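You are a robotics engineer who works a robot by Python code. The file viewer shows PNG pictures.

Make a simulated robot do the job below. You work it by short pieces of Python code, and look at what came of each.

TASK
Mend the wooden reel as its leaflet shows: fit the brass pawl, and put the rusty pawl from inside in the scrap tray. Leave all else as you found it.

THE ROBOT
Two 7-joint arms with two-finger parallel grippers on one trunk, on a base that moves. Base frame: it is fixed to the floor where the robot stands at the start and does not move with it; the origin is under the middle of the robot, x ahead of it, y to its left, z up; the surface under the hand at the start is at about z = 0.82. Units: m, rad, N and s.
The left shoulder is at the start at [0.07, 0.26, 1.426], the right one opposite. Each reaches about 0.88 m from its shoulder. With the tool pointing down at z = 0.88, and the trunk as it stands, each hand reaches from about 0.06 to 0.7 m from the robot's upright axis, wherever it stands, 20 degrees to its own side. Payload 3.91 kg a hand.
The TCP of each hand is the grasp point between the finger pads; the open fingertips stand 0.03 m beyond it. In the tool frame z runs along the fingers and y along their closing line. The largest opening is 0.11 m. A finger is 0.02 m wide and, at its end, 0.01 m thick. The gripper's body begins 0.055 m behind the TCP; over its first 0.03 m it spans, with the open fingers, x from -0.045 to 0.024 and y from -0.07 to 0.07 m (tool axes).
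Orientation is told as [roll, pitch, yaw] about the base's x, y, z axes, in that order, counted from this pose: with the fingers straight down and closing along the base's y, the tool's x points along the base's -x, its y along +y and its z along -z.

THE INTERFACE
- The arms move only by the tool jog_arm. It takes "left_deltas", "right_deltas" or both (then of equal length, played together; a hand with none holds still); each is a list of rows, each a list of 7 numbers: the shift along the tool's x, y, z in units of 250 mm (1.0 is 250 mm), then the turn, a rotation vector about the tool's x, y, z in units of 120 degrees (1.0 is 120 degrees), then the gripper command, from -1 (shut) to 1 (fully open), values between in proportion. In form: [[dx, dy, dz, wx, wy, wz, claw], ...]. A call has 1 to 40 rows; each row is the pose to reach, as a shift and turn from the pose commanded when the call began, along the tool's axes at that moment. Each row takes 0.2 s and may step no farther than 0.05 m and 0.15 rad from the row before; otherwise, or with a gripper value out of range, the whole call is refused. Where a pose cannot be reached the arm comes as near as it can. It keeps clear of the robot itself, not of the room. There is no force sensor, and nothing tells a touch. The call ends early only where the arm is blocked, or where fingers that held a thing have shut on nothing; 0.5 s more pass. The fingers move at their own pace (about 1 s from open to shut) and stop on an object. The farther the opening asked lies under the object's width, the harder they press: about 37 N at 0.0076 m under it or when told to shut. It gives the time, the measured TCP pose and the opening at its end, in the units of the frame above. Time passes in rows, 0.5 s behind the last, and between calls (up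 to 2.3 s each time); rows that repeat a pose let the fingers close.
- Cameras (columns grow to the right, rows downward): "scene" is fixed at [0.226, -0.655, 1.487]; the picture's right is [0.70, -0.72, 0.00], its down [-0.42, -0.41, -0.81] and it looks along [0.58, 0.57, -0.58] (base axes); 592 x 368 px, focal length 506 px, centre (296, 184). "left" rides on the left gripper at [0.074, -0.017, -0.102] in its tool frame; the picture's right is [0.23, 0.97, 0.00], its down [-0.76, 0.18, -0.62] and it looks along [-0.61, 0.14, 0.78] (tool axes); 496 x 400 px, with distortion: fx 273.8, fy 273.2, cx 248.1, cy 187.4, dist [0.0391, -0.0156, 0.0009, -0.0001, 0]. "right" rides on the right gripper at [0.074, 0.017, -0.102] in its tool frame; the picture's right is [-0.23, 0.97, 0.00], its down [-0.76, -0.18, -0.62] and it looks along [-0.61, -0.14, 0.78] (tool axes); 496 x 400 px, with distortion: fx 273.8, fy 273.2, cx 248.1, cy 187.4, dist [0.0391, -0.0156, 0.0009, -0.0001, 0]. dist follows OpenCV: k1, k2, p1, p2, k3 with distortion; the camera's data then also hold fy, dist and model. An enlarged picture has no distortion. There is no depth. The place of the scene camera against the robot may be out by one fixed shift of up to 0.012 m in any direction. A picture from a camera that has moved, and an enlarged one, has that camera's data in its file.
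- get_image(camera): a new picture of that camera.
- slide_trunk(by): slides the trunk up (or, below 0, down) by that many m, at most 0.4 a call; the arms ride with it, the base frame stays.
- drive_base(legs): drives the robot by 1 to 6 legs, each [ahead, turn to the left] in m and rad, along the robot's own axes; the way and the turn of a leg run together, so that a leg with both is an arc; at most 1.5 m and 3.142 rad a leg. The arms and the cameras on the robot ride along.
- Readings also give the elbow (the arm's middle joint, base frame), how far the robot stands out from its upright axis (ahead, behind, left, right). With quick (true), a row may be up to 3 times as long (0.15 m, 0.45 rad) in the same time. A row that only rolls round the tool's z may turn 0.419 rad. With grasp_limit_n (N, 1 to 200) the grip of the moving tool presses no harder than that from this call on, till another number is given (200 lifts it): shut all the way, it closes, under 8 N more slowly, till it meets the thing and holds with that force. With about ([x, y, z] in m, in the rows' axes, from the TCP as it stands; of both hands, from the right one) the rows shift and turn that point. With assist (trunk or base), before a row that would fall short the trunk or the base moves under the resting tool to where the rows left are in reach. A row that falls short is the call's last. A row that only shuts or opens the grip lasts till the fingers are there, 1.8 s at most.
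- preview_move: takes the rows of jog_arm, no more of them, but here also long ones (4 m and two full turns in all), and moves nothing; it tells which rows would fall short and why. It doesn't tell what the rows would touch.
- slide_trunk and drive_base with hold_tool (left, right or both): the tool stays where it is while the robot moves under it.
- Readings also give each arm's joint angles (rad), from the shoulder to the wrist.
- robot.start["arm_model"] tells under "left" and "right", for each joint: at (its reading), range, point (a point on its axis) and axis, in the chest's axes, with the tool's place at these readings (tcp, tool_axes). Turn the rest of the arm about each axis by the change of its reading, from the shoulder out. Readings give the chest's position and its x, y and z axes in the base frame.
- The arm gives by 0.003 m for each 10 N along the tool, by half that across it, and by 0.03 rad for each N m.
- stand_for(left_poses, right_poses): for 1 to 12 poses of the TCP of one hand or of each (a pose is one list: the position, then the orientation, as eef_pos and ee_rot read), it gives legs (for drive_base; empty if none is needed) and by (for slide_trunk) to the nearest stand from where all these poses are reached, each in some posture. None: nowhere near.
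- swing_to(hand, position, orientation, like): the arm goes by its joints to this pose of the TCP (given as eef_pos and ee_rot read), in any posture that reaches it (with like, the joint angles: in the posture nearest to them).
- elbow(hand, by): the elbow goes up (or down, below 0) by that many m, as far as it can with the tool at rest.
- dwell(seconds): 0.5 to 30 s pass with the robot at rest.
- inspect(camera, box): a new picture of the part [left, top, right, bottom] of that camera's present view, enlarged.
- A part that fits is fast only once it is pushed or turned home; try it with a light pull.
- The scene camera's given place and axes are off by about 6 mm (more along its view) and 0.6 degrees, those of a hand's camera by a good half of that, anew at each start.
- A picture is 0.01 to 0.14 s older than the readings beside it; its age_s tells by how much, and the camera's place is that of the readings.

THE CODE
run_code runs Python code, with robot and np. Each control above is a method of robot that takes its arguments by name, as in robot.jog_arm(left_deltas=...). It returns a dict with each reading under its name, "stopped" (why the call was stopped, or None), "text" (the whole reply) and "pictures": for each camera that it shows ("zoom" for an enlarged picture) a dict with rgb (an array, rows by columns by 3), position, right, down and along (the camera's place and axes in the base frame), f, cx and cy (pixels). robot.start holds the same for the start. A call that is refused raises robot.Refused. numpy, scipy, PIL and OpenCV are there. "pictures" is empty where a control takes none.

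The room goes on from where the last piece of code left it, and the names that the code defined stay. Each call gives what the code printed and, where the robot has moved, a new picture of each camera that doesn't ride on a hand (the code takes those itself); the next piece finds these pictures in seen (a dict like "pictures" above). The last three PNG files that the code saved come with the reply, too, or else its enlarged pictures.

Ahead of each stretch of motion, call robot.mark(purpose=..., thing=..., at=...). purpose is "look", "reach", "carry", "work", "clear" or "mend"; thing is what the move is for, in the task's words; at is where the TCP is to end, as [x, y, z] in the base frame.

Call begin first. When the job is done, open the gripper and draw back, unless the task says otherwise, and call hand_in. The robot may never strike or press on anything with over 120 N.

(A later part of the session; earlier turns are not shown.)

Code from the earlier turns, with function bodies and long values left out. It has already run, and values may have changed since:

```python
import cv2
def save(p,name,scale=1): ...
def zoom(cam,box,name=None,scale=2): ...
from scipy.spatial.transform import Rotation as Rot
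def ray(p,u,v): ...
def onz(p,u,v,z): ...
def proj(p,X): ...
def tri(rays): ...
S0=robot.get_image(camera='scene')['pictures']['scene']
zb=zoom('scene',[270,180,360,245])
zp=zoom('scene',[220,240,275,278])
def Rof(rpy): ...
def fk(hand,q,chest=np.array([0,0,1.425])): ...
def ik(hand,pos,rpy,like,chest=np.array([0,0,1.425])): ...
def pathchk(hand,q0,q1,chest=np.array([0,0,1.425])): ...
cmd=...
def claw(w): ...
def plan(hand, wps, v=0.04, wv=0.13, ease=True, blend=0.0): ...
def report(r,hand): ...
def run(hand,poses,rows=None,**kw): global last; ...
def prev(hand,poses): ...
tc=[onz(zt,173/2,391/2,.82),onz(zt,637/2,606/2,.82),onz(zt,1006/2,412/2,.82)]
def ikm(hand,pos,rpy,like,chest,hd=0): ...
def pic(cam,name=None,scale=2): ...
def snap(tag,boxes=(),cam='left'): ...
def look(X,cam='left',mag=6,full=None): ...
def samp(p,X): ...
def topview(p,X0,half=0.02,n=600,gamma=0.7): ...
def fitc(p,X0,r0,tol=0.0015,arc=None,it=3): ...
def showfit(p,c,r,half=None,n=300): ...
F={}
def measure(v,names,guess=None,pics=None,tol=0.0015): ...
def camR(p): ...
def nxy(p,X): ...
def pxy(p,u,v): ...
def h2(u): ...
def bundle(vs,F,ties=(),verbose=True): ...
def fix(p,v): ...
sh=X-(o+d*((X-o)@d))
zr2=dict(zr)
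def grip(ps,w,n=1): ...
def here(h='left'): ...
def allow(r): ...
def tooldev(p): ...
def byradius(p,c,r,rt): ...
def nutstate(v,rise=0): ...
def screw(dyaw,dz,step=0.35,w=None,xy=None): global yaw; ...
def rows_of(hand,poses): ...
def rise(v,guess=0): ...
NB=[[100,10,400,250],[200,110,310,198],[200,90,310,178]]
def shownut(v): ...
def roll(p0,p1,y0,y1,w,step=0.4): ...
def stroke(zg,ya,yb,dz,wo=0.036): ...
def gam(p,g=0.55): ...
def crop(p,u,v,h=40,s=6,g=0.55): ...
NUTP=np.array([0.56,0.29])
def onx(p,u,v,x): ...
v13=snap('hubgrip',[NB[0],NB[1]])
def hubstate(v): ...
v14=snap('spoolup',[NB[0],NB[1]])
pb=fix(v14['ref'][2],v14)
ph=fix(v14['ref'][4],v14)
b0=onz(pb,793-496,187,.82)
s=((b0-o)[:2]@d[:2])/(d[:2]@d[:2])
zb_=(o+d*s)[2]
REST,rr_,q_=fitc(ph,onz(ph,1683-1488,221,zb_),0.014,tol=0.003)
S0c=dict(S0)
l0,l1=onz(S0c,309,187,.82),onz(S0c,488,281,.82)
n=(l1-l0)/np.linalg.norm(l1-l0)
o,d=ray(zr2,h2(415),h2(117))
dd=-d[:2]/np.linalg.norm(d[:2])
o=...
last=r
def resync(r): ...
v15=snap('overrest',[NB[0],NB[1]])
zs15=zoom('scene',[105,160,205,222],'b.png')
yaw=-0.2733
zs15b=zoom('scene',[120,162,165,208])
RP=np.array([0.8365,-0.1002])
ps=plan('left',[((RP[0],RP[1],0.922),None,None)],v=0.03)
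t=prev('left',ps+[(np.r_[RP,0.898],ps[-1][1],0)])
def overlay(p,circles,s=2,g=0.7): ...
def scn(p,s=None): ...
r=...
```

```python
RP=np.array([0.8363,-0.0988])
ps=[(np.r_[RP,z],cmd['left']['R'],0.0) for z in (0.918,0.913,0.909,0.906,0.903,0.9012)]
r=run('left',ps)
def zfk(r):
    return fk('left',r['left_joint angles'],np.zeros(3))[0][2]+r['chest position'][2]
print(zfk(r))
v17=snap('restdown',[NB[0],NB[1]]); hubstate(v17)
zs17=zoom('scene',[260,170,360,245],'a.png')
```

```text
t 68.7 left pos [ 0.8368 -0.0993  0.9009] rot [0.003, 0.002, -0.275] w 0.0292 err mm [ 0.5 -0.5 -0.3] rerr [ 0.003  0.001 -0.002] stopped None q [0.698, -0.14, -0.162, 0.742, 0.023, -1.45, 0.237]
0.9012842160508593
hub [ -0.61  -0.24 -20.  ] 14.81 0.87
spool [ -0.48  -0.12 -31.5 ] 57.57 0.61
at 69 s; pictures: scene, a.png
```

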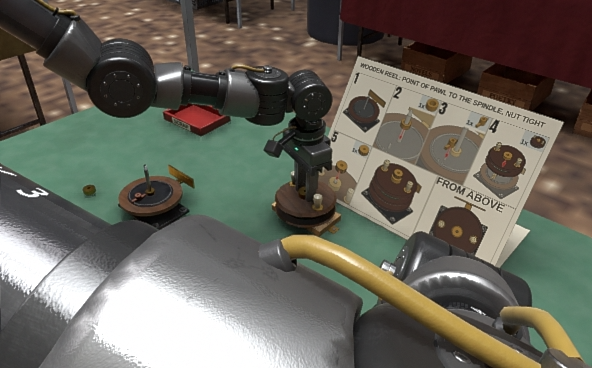

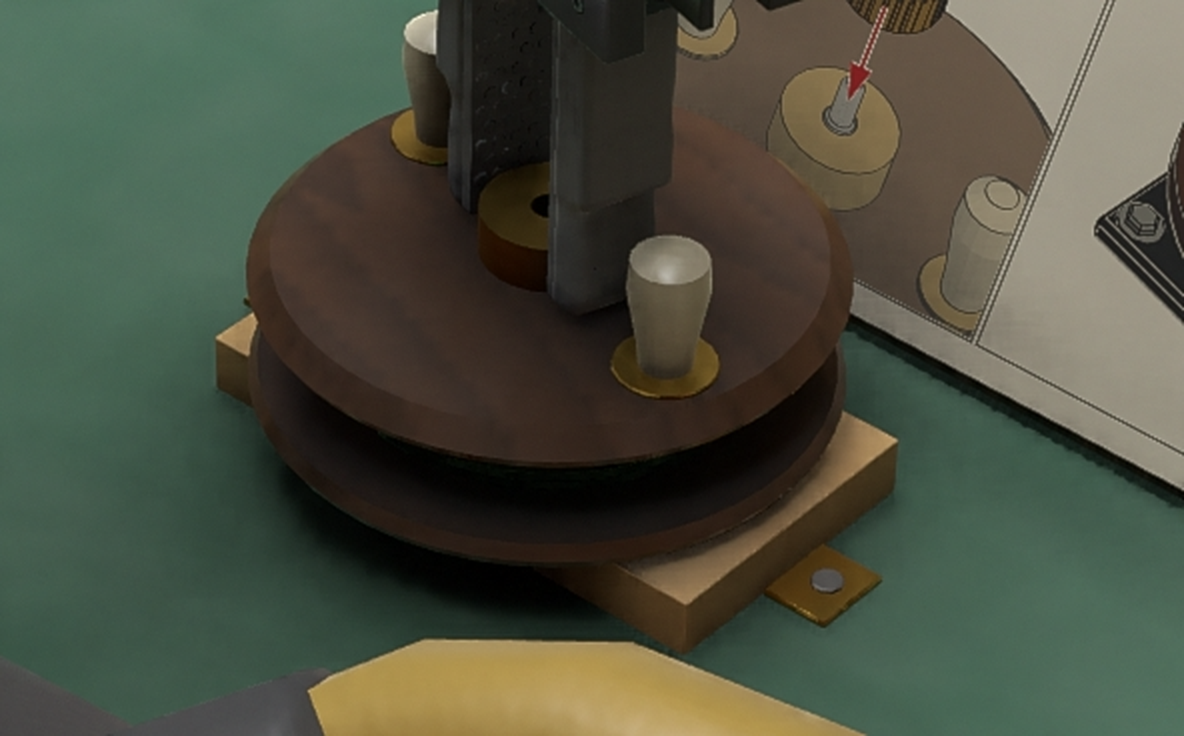

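```python
ps=[(np.r_[RP,0.8997],cmd['left']['R'],0.0)]; ps=grip(ps,0.039)
r=run('left',ps); print(zfk(r))
v18=snap('restrel',[NB[0],NB[1]]); hubstate(v18); shownut(v18)
# anchor the scene enlargement at the spindle and measure the rusty pawl
o,d=ray(zs15,h2(483),h2(115)); X=np.r_[0.6238,0.1398,0.9215]; sh15=X-(o+d*((X-o)@d)); print(sh15)
z15=scn(zs15,sh15)
def onaxis(p,u,v,xy):
    o,d=ray(p,u,v); s=((np.array(xy)-o[:2])@d[:2])/(d[:2]@d[:2]); return o+d*s
print('stud',onaxis(z15,h2(473),h2(58),X[:2]),'spacer top',onaxis(z15,h2(533),h2(361),X[:2]))
for z in (0.856,0.858,0.86): print('floor',fitc(z15,np.r_[X[:2],z],0.046,tol=0.003))
for z in (0.87,0.872): print('pawl',onz(z15,h2(391),h2(414),z))
```

```text
t 69.4 left pos [ 0.8371 -0.1012  0.9009] rot [0.001, 0.0, -0.277] w 0.0392 err mm [ 0.8 -2.4  1.2] rerr [ 0.001 -0.    -0.004] stopped None q [0.702, -0.141, -0.161, 0.728, 0.023, -1.443, 0.237]
0.8994726617605361
hub [ -0.64   0.09 -20.  ] 14.82 0.99
spool [ -0.34   0.13 -31.5 ] 57.68 0.62
[ 0.0094 -0.0038  0.0011]
stud [0.6241 0.1397 0.933 ] spacer top [0.6236 0.1399 0.87  ]
floor (array([0.6275, 0.1474, 0.856 ]), np.float64(0.04629811519673679), np.float64(0.4666666666666667))
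floor (array([0.6263, 0.1448, 0.858 ]), np.float64(0.046073117936266686), np.float64(0.55))
floor (array([0.6249, 0.1425, 0.86  ]), np.float64(0.04607216201620255), np.float64(0.475))
pawl [0.5981 0.1441 0.87  ]
pawl [0.5969 0.1415 0.872 ]
at 69 s; pictures: scene, a.png
```

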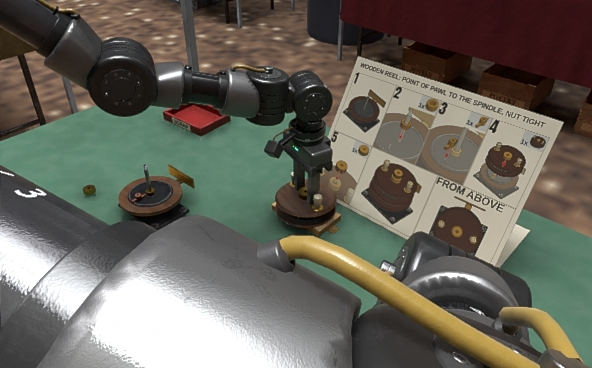

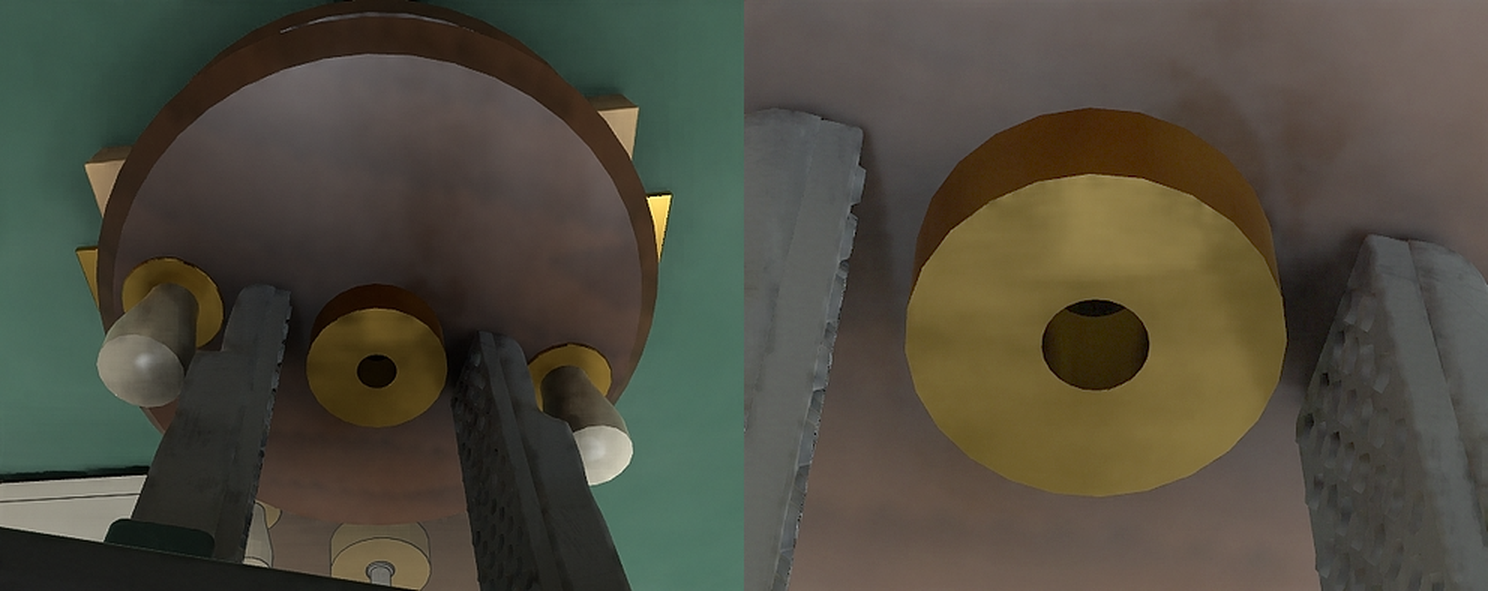

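```python
REST_POSE=here()
ps=plan('left',[((RP[0],RP[1],0.955),None,None),((0.64,0.03,0.945),-0.05,0.032),((0.595,0.10,0.935),0.04,0.028),((0.5955,0.139,0.922),0.05,0.026)],v=0.042,blend=0.4)
t=prev('left',ps)
if 'every row' in t:
    robot.mark(purpose='reach',thing='rusty pawl',at=[0.5957,0.139,0.896])
    r=run('left',ps); yaw=0.05
    v19=snap('overpawl',[NB[0],[200,90,310,178]]); save(gam(v19['z'][0],0.7),'a.png',2); save(gam(v19['z'][1],0.7),'b.png',2)
    zs19=zoom('scene',[105,160,205,222],'c.png',1.5)
```

```text
every row is in reach
t 72.1 left pos [0.5953 0.1391 0.9219] rot [0.001, 0.005, 0.042] w 0.0261 err mm [-0.2  0.1 -0.1] rerr [ 0.001  0.005 -0.008] stopped None q [-0.202, 0.068, -0.012, 2.073, 0.211, -1.881, 0.188]
at 72 s; pictures: scene, a.png, b.png, c.png
```

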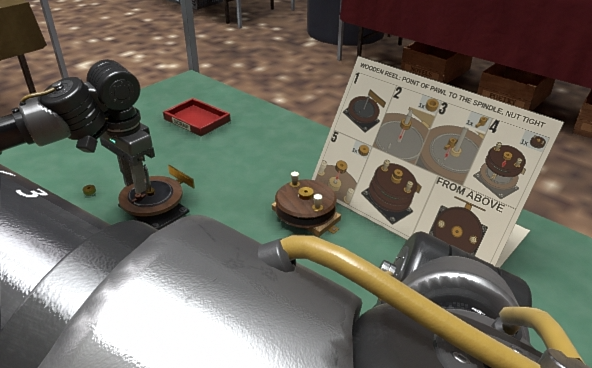

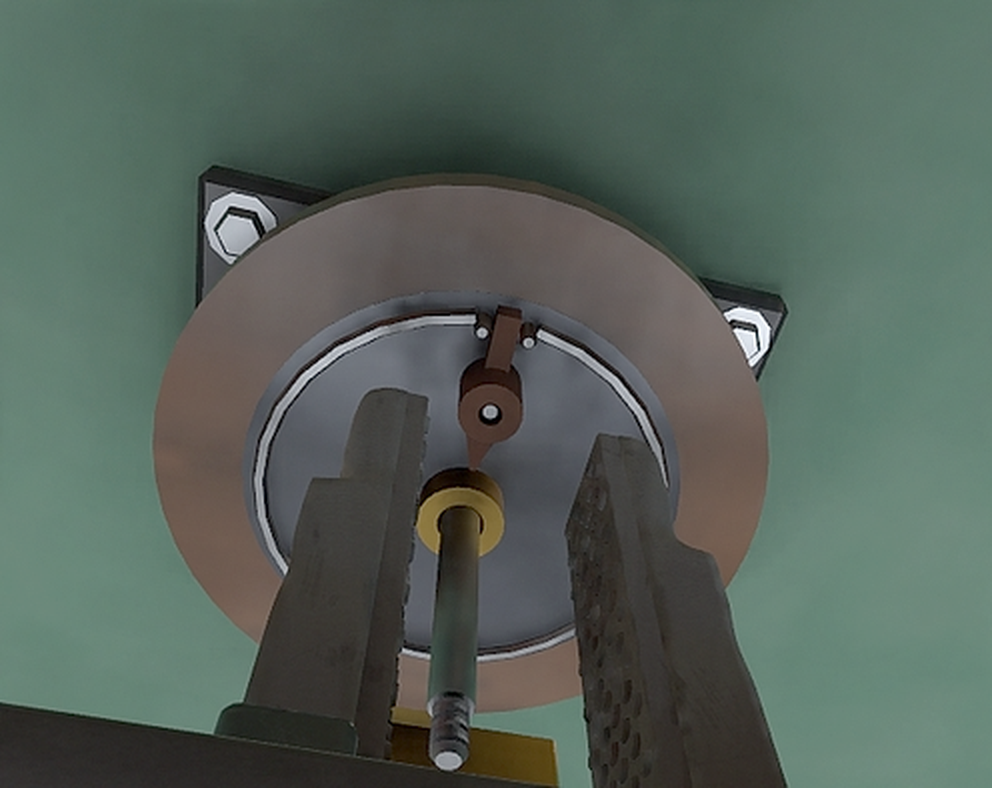

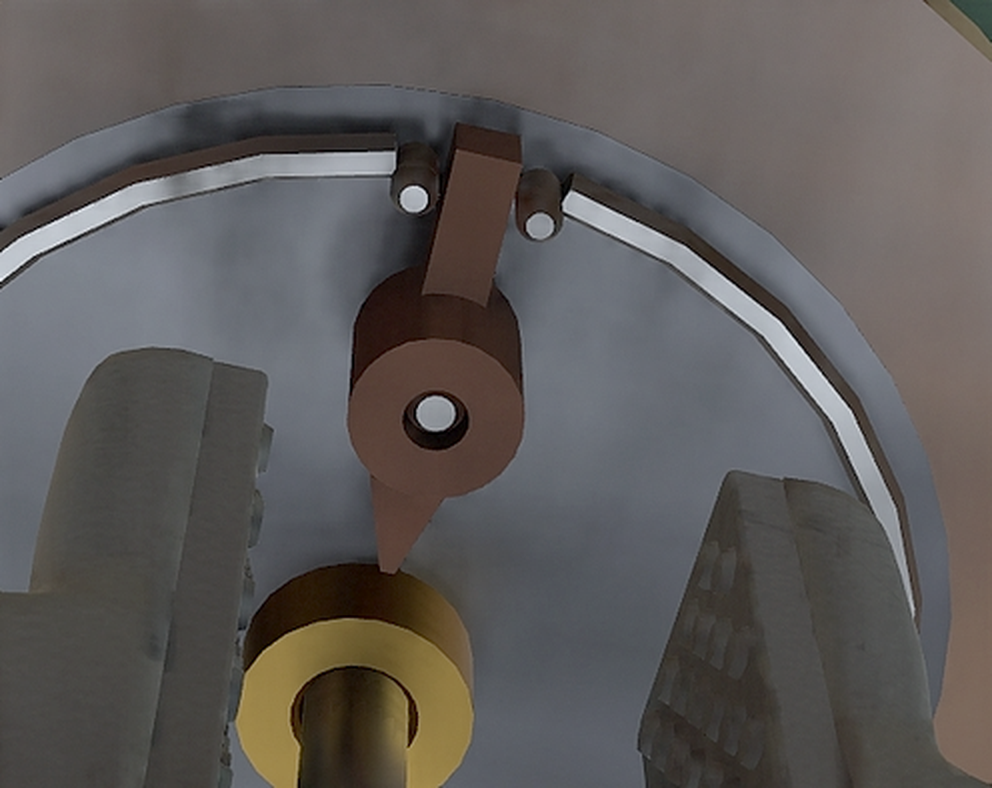

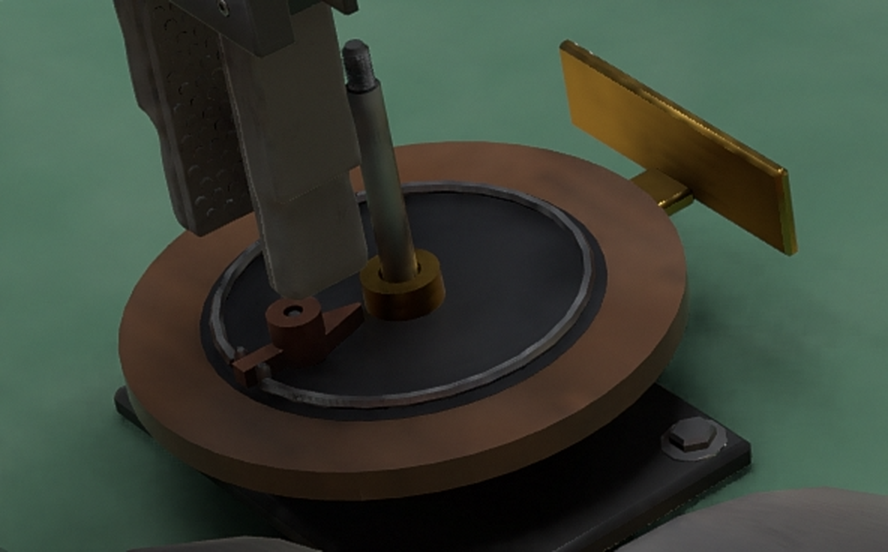

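```python
p6=look([0.592,0.139,0.872],full=v19['full']); v19['p6']=p6; v19['stud']=look([0.624,0.14,0.933],full=v19['full'])
pf=fix(v19['z'][1],v19); p6f=fix(p6,v19); pf0=fix(v19['z'][0],v19)
def fc(p,g,r0,tol=0.001,arc=None,name=''):
    c,r_,q=fitc(p,g,r0,tol=tol,arc=arc); print(name,(c*1000).round(2),round(r_*1000,3),round(q,2)); return c,r_,q
o19={}
o19['ptop']=fc(p6f,onz(pf,h2(435),h2(419),0.874),0.006,name='pawl top'); o19['phole']=fc(p6f,o19['ptop'][0],0.0022,0.0004,name='hole')
o19['pin']=fc(p6f,onz(pf,h2(435),h2(412),0.873),0.00135,0.0004,name='pin')
o19['postR']=fc(p6f,onz(pf,h2(413),h2(198),0.869),0.0009,0.0003,name='postR'); o19['postL']=fc(p6f,onz(pf,h2(539),h2(225),0.869),0.0009,0.0003,name='postL')
o19['spacer']=fc(pf,[0.624,0.14,0.87],0.009,0.0015,name='spacer'); o19['stud']=fc(fix(v19['stud'],v19),onz(pf0,h2(447),h2(760),0.933),0.002,0.0005,name='stud')
o19['plate']=fc(pf0,[0.624,0.14,0.8615],0.065,0.003,name='plate'); o19['disc']=fc(pf0,[0.624,0.14,0.862],0.046,0.0015,name='disc')
im=topview(pf,[0.598,0.139,0.868],0.024,960)
for k in range(-20,21,5):
    x=int(479.5-k*20); cv2.line(im,(x,0),(x,10),(255,0,255)); cv2.putText(im,str(139+k),(x-12,24),0,0.4,(255,0,255)); cv2.line(im,(0,x),(10,x),(255,0,255)); cv2.putText(im,str(598+k),(12,x+4),0,0.4,(255,0,255))
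save(im,'a.png')
PIN=o19['ptop'][0]
save(overlay(scn(zs15b,sh15),[(PIN,0.006,(0,255,255)),(PIN-[0,0,0.012],0.006,(255,0,255)),(o19['postR'][0],0.001,(0,255,0)),(o19['postL'][0],0.001,(0,255,0))],s=6,g=0.6)[1100:1900,1100:2200],'b.png')
```

```text
pawl top [595.52 137.42 874.  ] 5.99 0.9
hole [595.53 137.43 874.  ] 2.236 0.98
pin [595.54 137.44 873.  ] 1.336 1.0
postR [582.88 132.45 869.  ] 0.922 1.0
postL [582.46 140.97 869.  ] 0.916 1.0
spacer [623.14 138.67 870.  ] 8.797 0.72
stud [622.86 138.55 933.  ] 2.011 1.0
plate [623.6  138.85 861.5 ] 63.986 0.63
disc [623.31 138.68 862.  ] 45.823 0.59
at 72 s; pictures: a.png, b.png
```

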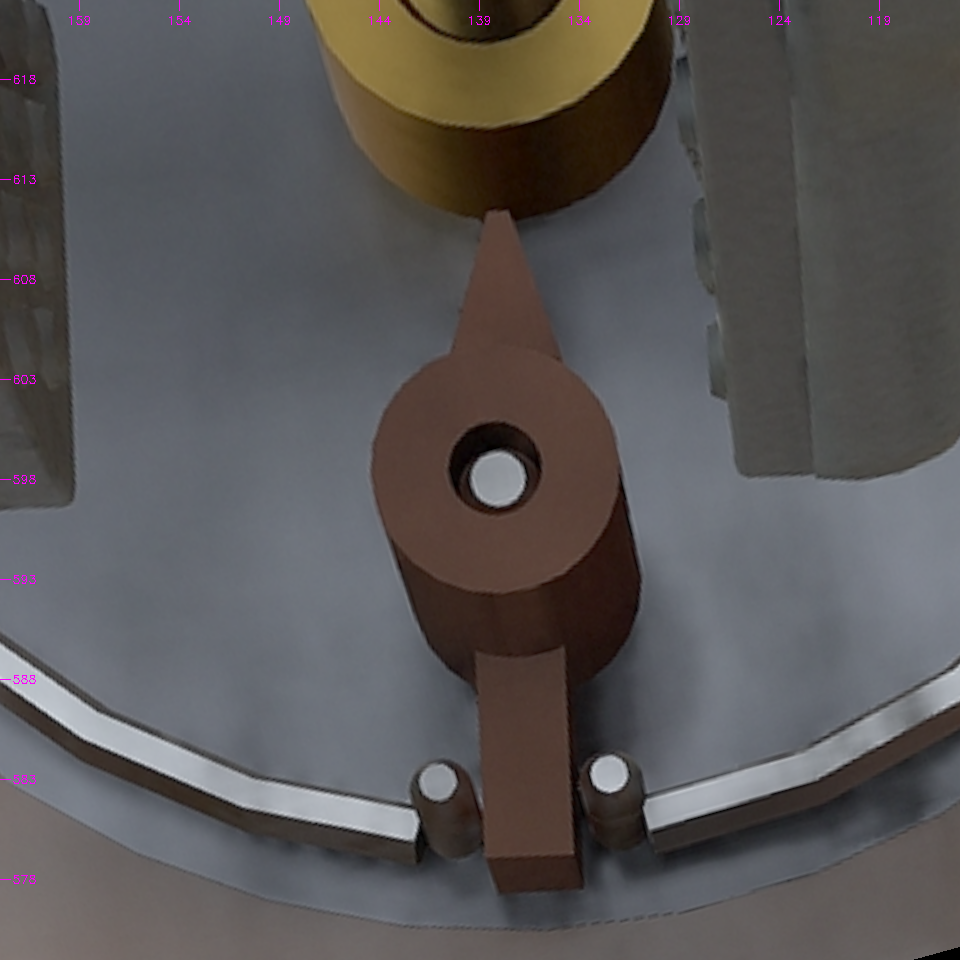

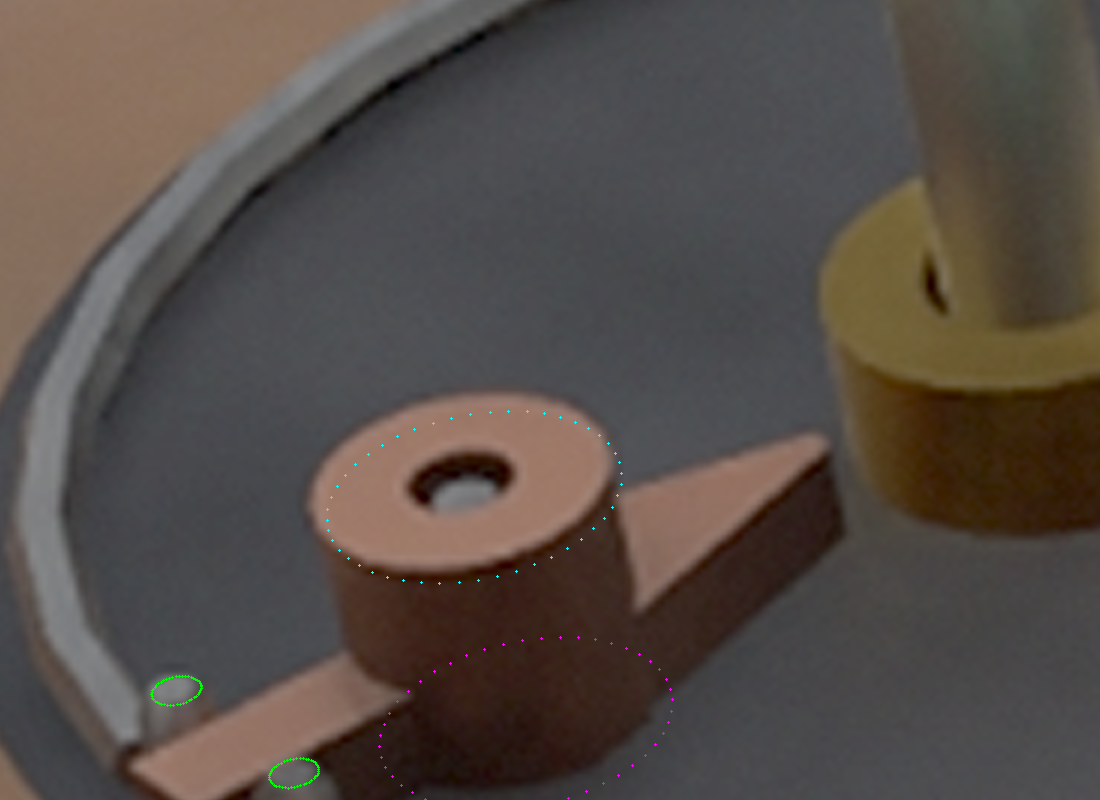

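```python
GP=np.array([0.5972,0.1377])
ps=grip(plan('left',[((GP[0],GP[1],0.896),0.05,0.022)],v=0.011),0.0)
robot.mark(purpose='reach',thing='rusty pawl',at=[GP[0],GP[1],0.896])
r=run('left',ps)
PB=[NB[0],[210,115,293,182],[200,150,283,217]]
v20=snap('rustgrip',PB); shownut(v20)
pt=tooldev(v20['z'][1])
o20={}
o20['ptop']=fc(pt,[-0.0015,0,-0.022],0.006,0.002,name='pawl top'); o20['hole']=fc(pt,o20['ptop'][0],0.00224,0.0004,name='hole')
o20['pin']=fc(pt,o20['ptop'][0]-[0,0,0.001],0.00134,0.0004,name='pin')
o20['plate']=fc(tooldev(v20['z'][0]),o20['ptop'][0]+[0.028,0,-0.0125],0.064,0.002,name='plate')
zs20=zoom('scene',[105,160,205,222],'c.png',1.5)
```

```text
t 73.7 left pos [0.5983 0.1391 0.895 ] rot [-0.004, -0.001, 0.051] w 0.0107 err mm [ 1.1  1.4 -1. ] rerr [-0.004 -0.001  0.001] stopped None q [-0.209, 0.044, 0.005, 1.993, 0.22, -1.787, 0.164]
pawl top [ -1.61  -0.04 -22.  ] 6.012 0.69
hole [ -1.59   0.01 -22.  ] 2.231 0.75
pin [ -1.47  -0.33 -23.  ] 1.332 1.0
plate [ 26.67  -0.23 -34.5 ] 64.233 0.62
at 74 s; pictures: scene, a.png, c.png
```

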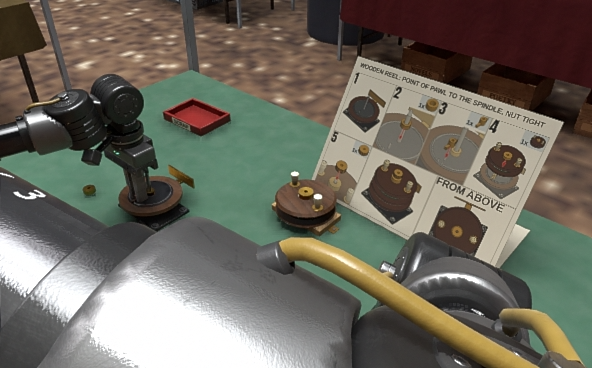

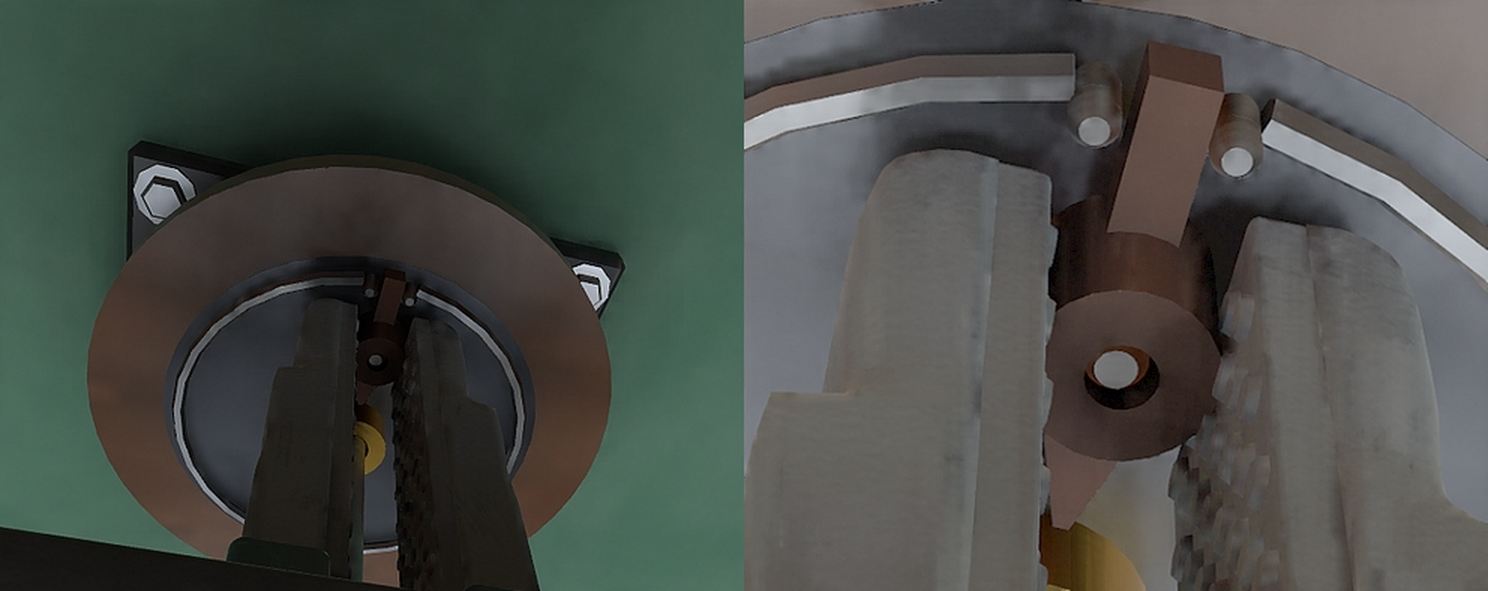

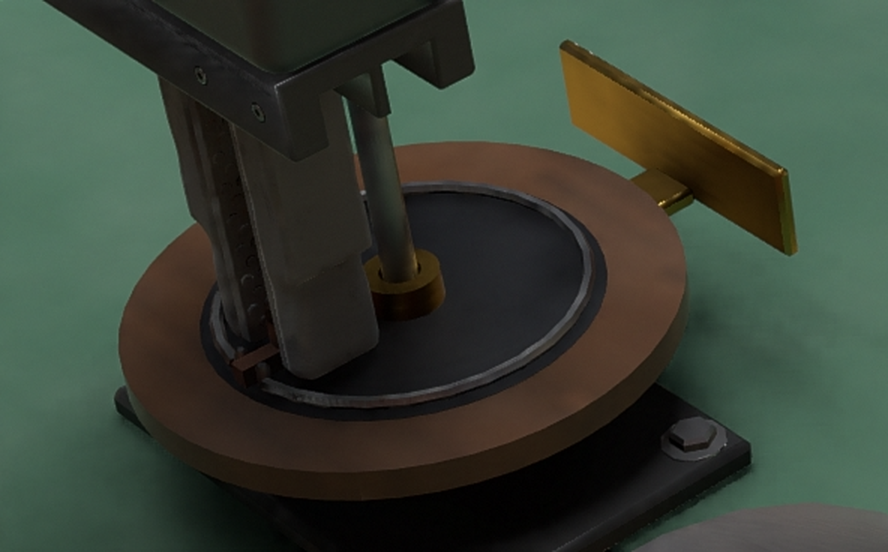

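```python
TRAY=(tc[0]+tc[2])/2+[0.0095,-0.003,0]; print(TRAY, 'corner by scene',tc[0]+[0.0095,-0.003,0],'by hand cam',onz(fix(v14['full'],v14),583/1.5,382/1.5,0.82))
robot.mark(purpose='carry',thing='rusty pawl',at=[0.905,0.378,0.864])
r=run('left',plan('left',[((0.5972,0.1374,0.913),None,None)],v=0.006))
v21=snap('rustup',[NB[0],[210,103,293,170],[210,115,293,182]]); shownut(v21)
pt=tooldev(v21['z'][2]); o21={}
o21['ptop']=fc(pt,[-0.0016,0,-0.022],0.006,0.001,name='pawl top'); o21['hole']=fc(pt,o21['ptop'][0],0.00224,0.0004,name='hole')
zs21=zoom('scene',[105,160,205,222],'c.png',1.5)
```

```text
[0.9228 0.3911 0.82  ] corner by scene [0.8618 0.4605 0.82  ] by hand cam [0.8643 0.4656 0.82  ]
t 74.9 left pos [0.5978 0.1373 0.9121] rot [-0.004, -0.001, 0.051] w 0.0107 err mm [ 0.6 -0.1 -0.9] rerr [-0.004 -0.001  0.001] stopped None q [-0.204, 0.058, -0.009, 2.046, 0.215, -1.845, 0.187]
pawl top [ -1.62   0.   -22.  ] 5.993 0.71
hole [ -1.6   0.  -22. ] 2.248 1.0
at 75 s; pictures: scene, a.png, c.png
```

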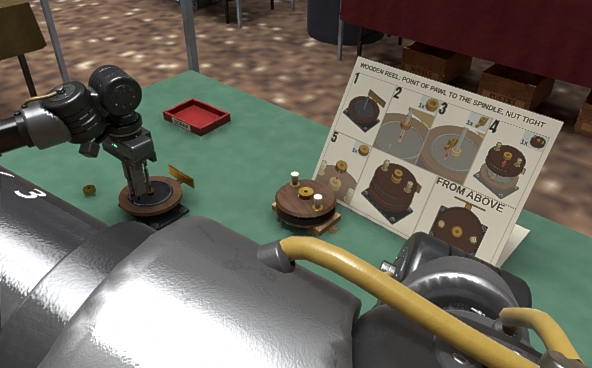

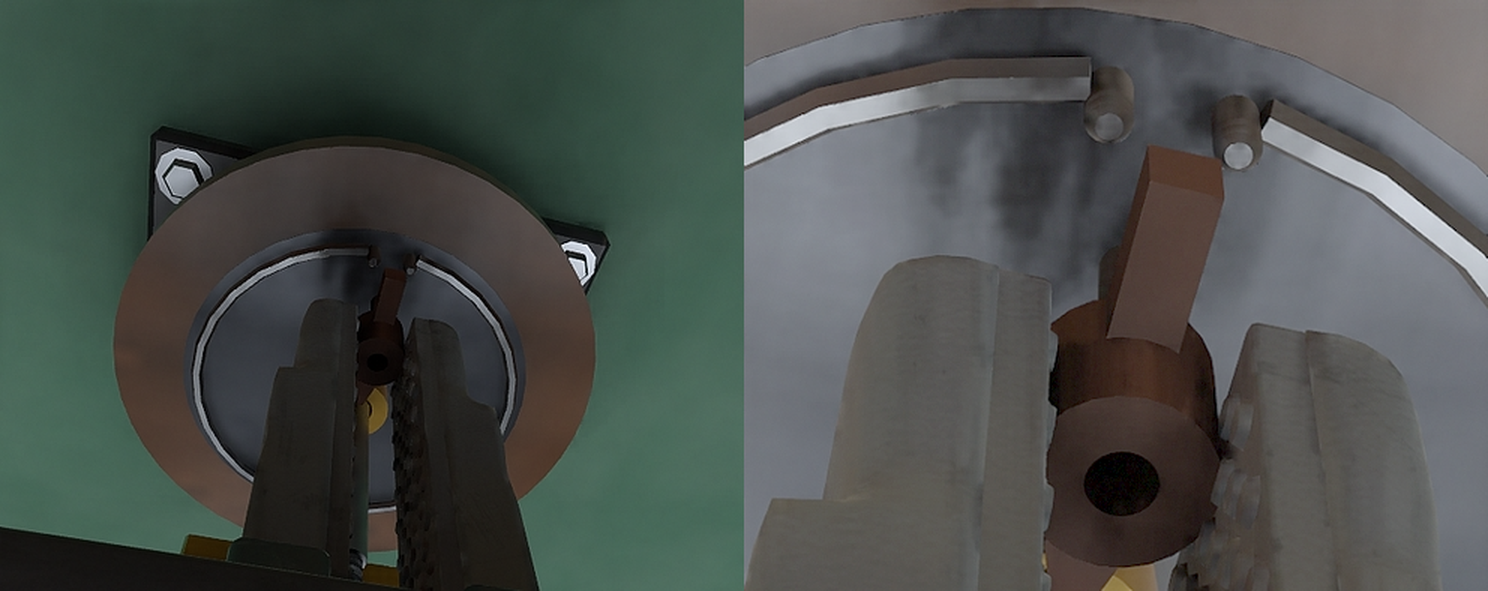

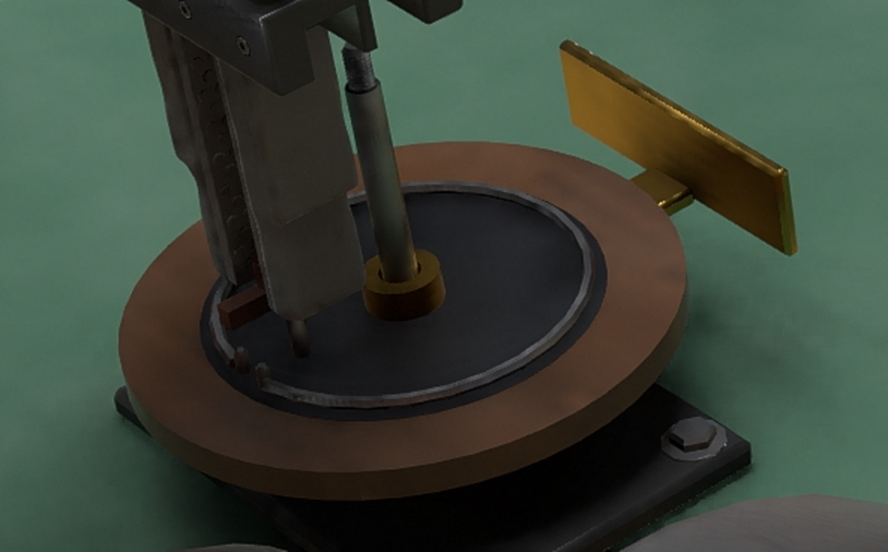

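```python
pt=tooldev(v21['z'][1])
o21['postR']=fc(pt,onz(pt,(1108-744)/1.5,126/1.5,-0.044),0.0009,0.0003,name='postR'); o21['postL']=fc(pt,onz(pt,(1238-744)/1.5,155/1.5,-0.044),0.0009,0.0003,name='postL')
pt=tooldev(v20['z'][1])
o20['postR']=fc(pt,onz(pt,(1094-744)/1.5,131/1.5,-0.027),0.0009,0.0003,name='postR20'); o20['postL']=fc(pt,onz(pt,(1236-744)/1.5,162/1.5,-0.027),0.0009,0.0003,name='postL20')
RT=Rof([0,-0.38,0.1])
ps=plan('left',[((0.594,0.19,0.928),0.05,None),((0.66,0.27,0.935),Rof([0,-0.1,0.06]),None),((0.895,0.378,0.918),RT,None),((0.910,0.385,0.872),RT,None)],v=0.04,blend=0.4)
ps+=[(np.array([0.911,0.385,0.8635]),RT,0.0)]
t=prev('left',ps)
if 'every row' in t:
    robot.mark(purpose='carry',thing='rusty pawl',at=ps[-1][0].tolist())
    r=run('left',ps)
    v22=snap('tray',[NB[0]]); save(gam(v22['z'][0],0.7),'a.png',1.5); zoom('scene',[150,88,245,147],'b.png',1.5)
```

```text
postR [-13.87  -3.57 -44.  ] 0.904 0.82
postL [-13.85   4.92 -44.  ] 0.907 1.0
postR20 [-14.51  -4.7  -27.  ] 0.915 0.94
postL20 [-14.49   3.85 -27.  ] 0.913 1.0
left hand would fall short: row 1, 2, 3, 4, 5, 6, 7, 8, 9, 10, 11, 12, 13 (row 1: the arm would meet the robot's body; short by 0.006 m and 0.0 rad; another posture of the arm reaches the last pose; with assist the robot looks for a place from which the rows are in reach)
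at 75 s; pictures: scene
```

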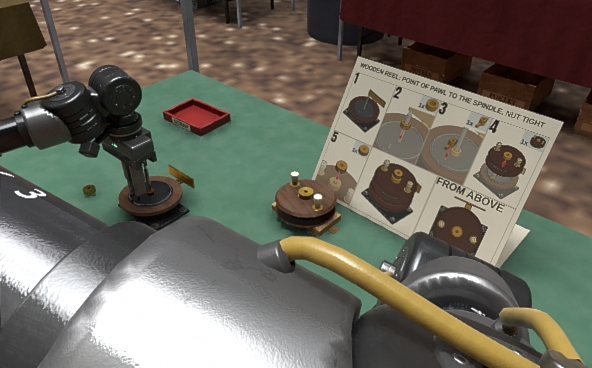

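```python
def pv(ps):
    t=robot.preview_move(left_deltas=rows_of('left',ps))['text']; return t[:170]
for nm,w in [('y',((0.596,0.19,0.913),0.05,None)),('y pitch',((0.596,0.19,0.92),Rof([0,-0.1,0.05]),None)),('y yaw+',((0.596,0.19,0.92),0.3,None)),('y yaw-',((0.596,0.19,0.92),-0.2,None)),('up',((0.597,0.1374,0.94),0.05,None)),('up pitch',((0.59,0.1374,0.975),Rof([0,-0.2,0.05]),None)),('-y',((0.596,0.09,0.92),0.05,None)),('roll',((0.596,0.19,0.92),Rof([0.2,0,0.05]),None)),('roll-',((0.596,0.19,0.92),Rof([-0.1,0,0.05]),None))]:
    print(nm,pv(plan('left',[w],v=0.02)))
print(last['left_elbow'])
```

```text
y left hand would fall short: row 2, 3, 4 (row 2: the arm would meet the robot's body; short by 0.008 m and 0.0 rad; another posture of the arm reaches the last pose; with 
y pitch every row is in reach
y yaw+ every row is in reach
y yaw- left hand would fall short: row 2, 3, 4 (row 2: the arm would meet the robot's body; short by 0.019 m and 0.087 rad; another posture of the arm reaches the last pose; wit
up left hand would fall short: row 2, 3 (row 2: the arm would meet the robot's body; short by 0.005 m and 0.0 rad; another posture of the arm reaches the last pose; with ass
up pitch every row is in reach
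-y every row is in reach
roll every row is in reach
roll- left hand would fall short: row 2, 3, 4 (row 2: the arm would meet the robot's body; short by 0.017 m and 0.035 rad; another posture of the arm reaches the last pose; wit
[0.3053, 0.2317, 1.0484]
at 75 s; pictures: scene
```

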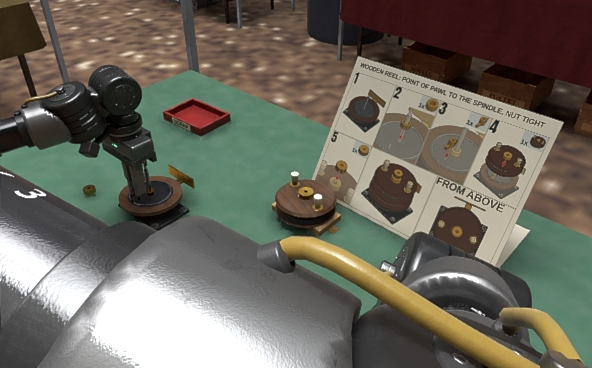

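```python
ps=plan('left',[((0.593,0.19,0.922),Rof([0,-0.12,0.07]),None),((0.66,0.27,0.932),Rof([0,-0.22,0.1]),None),((0.895,0.378,0.918),RT,None),((0.910,0.385,0.872),RT,None)],v=0.04,blend=0.4)
ps+=[(np.array([0.911,0.385,0.8635]),RT,0.0)]
t=prev('left',ps)
if 'every row' in t:
    robot.mark(purpose='carry',thing='rusty pawl',at=ps[-1][0].tolist())
    r=run('left',ps)
    v22=snap('tray',[NB[0]]); save(gam(v22['z'][0],0.7),'a.png',1.5); zoom('scene',[150,88,245,147],'b.png',1.5)
```

```text
every row is in reach
t 78.1 left pos [0.9121 0.3826 0.8626] rot [0.002, -0.383, 0.095] w 0.0107 err mm [ 1.1 -2.4 -0.9] rerr [ 0.002 -0.003 -0.004] stopped None q [0.548, 0.269, 0.815, 0.808, 0.126, -1.019, -0.564]
at 78 s; pictures: scene, a.png, b.png
```

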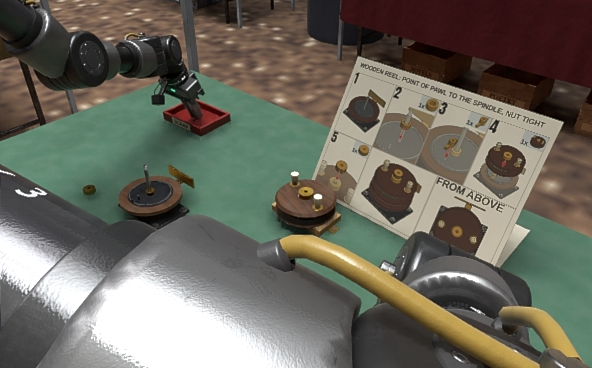

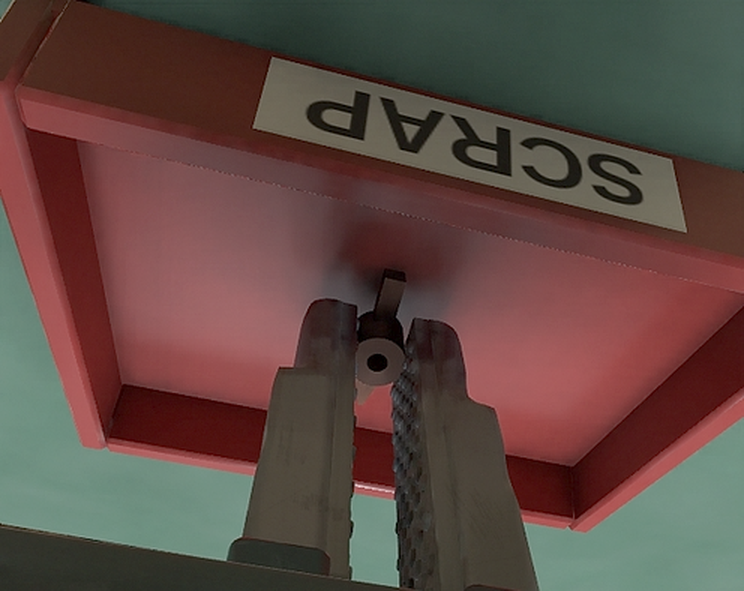

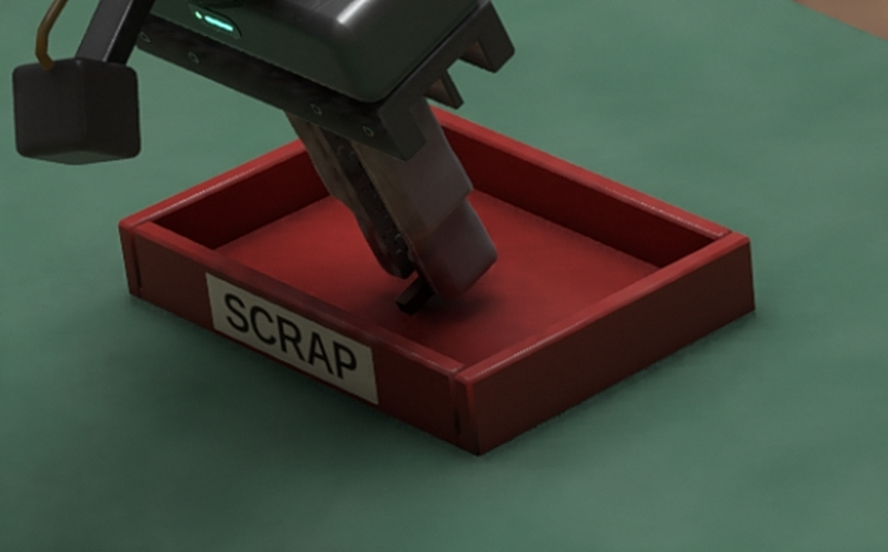

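```python
zpc=scn(zp,np.array([0.0097,-0.0035,0.0012]))
BP=onz(zpc,h2(565),h2(310),0.832); tip=onz(zpc,h2(503),h2(515),.82); tail=(onz(zpc,h2(613),h2(250),.826)+onz(zpc,h2(655),h2(260),.826))/2
by=np.arctan2(*(tip-tail)[1::-1]); print(BP,by)
robot.mark(purpose='clear',thing='rusty pawl',at=[0.895,0.375,0.925])
r=run('left',[(here()[0],here()[1],0.026)])
ps=plan('left',[((0.895,0.375,0.925),Rof([0,-0.36,-0.05]),None),((0.80,0.17,0.96),Rot.from_euler('y',-0.12).as_matrix()@Rof([0,0,-1.2]),None),((0.68,-0.07,0.935),-2.4,None),((BP[0],BP[1],0.885),by,None)],v=0.04,wv=0.145,blend=0.8)
t=prev('left',ps)
if 'every row' in t:
    robot.mark(purpose='reach',thing='brass pawl',at=[BP[0],BP[1],0.854])
    r=run('left',ps); yaw=by
    v23=snap('overbrass',[NB[0],[210,90,293,157]]); shownut(v23); zoom('scene',[150,88,245,147],'b.png',1.5)
```

```text
[ 0.6594 -0.1154  0.832 ] -2.7158634128953434
t 78.7 left pos [0.9121 0.3827 0.8623] rot [0.002, -0.381, 0.095] w 0.0259 err mm [ 1.1 -2.3 -1.2] rerr [ 0.002 -0.001 -0.004] stopped None q [0.548, 0.267, 0.815, 0.808, 0.126, -1.019, -0.564]
every row is in reach
t 83.6 left pos [ 0.659  -0.1159  0.8847] rot [-0.002, -0.004, -2.719] w 0.0259 err mm [-0.4 -0.5 -0.3] rerr [ 0.     0.004 -0.003] stopped None q [0.255, -0.14, -0.298, 1.389, -0.464, -1.689, -1.611]
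at 84 s; pictures: scene, a.png, b.png
```

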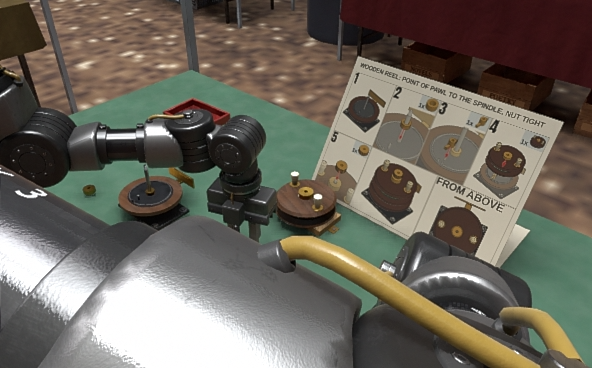

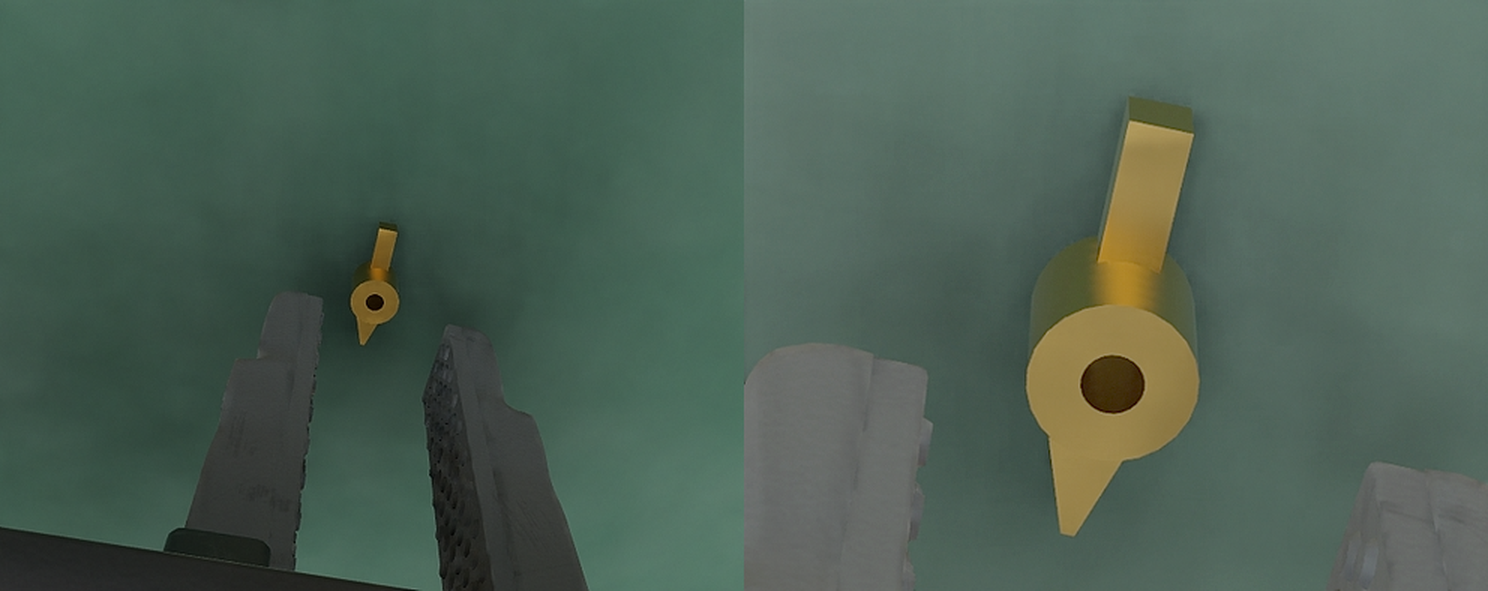

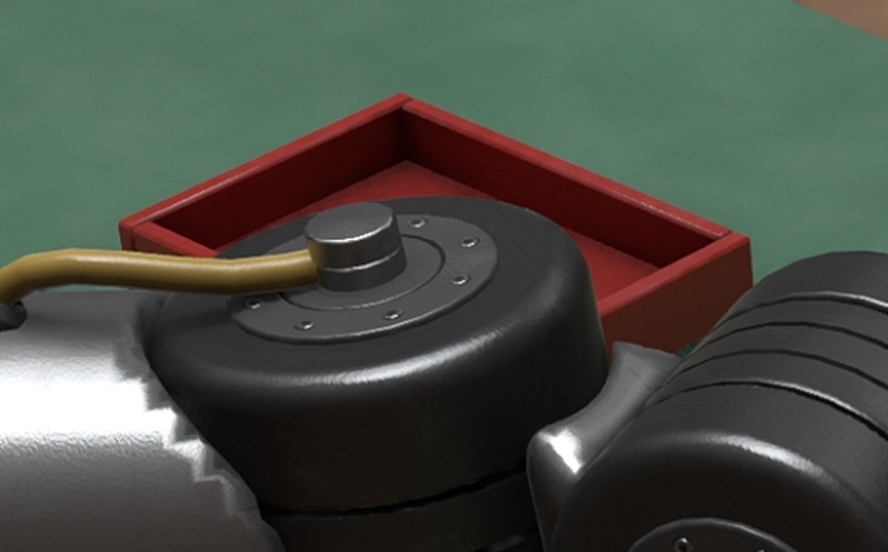

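```python
pt=tooldev(v23['z'][1])
def s15(u,v): return ((u-744+0.5)/1.5-0.5,(v+0.5)/1.5-0.5)
c,_,_=fc(pt,onz(pt,*s15(1112,384),-0.053),0.006,name='top'); fc(pt,c,0.00224,0.0004,name='hole')
ta=(onz(pt,*s15(1129,120),-0.059)+onz(pt,*s15(1194,133),-0.059))/2; ti=onz(pt,*s15(1067,535),-0.059)
dy=np.arctan2(*(ti-ta)[1::-1]); print(ta,ti,dy)
yaw2=yaw+dy
Rz=lambda a:Rot.from_euler('z',a).as_matrix()
G=cmd['left']['p']+Rz(yaw)@c+Rz(yaw2)@np.array([0.0016,0,0]); G[2]=0.854; print(G)
if np.linalg.norm(c[:2])<0.006 and abs(dy)<0.15:
    robot.mark(purpose='reach',thing='brass pawl',at=G.tolist())
    r=run('left',grip(plan('left',[(G,yaw2,0.021)],v=0.011),0.0)); yaw=yaw2
    v24=snap('brassgrip',PB); shownut(v24)
    pt=tooldev(v24['z'][1]); c,_,_=fc(pt,[-0.0016,0,-0.022],0.006,0.002,name='top'); fc(pt,c,0.00224,0.0004,name='hole')
```

```text
top [  0.35   0.06 -53.  ] 6.052 0.96
hole [  0.35   0.06 -53.  ] 2.246 1.0
[-0.0162 -0.0004 -0.059 ] [ 0.0165  0.0004 -0.059 ] 0.024491444323750985
[ 0.6576 -0.1163  0.854 ]
t 85.8 left pos [ 0.6585 -0.1151  0.8537] rot [-0.004, -0.004, -2.692] w 0.0108 err mm [ 0.9  1.2 -0.3] rerr [ 0.002  0.005 -0.001] stopped None q [0.269, -0.112, -0.353, 1.29, -0.435, -1.587, -1.564]
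top [ -1.83  -0.03 -22.  ] 6.007 0.62
hole [ -1.85  -0.03 -22.  ] 2.24 1.0
at 86 s; pictures: scene, a.png
```

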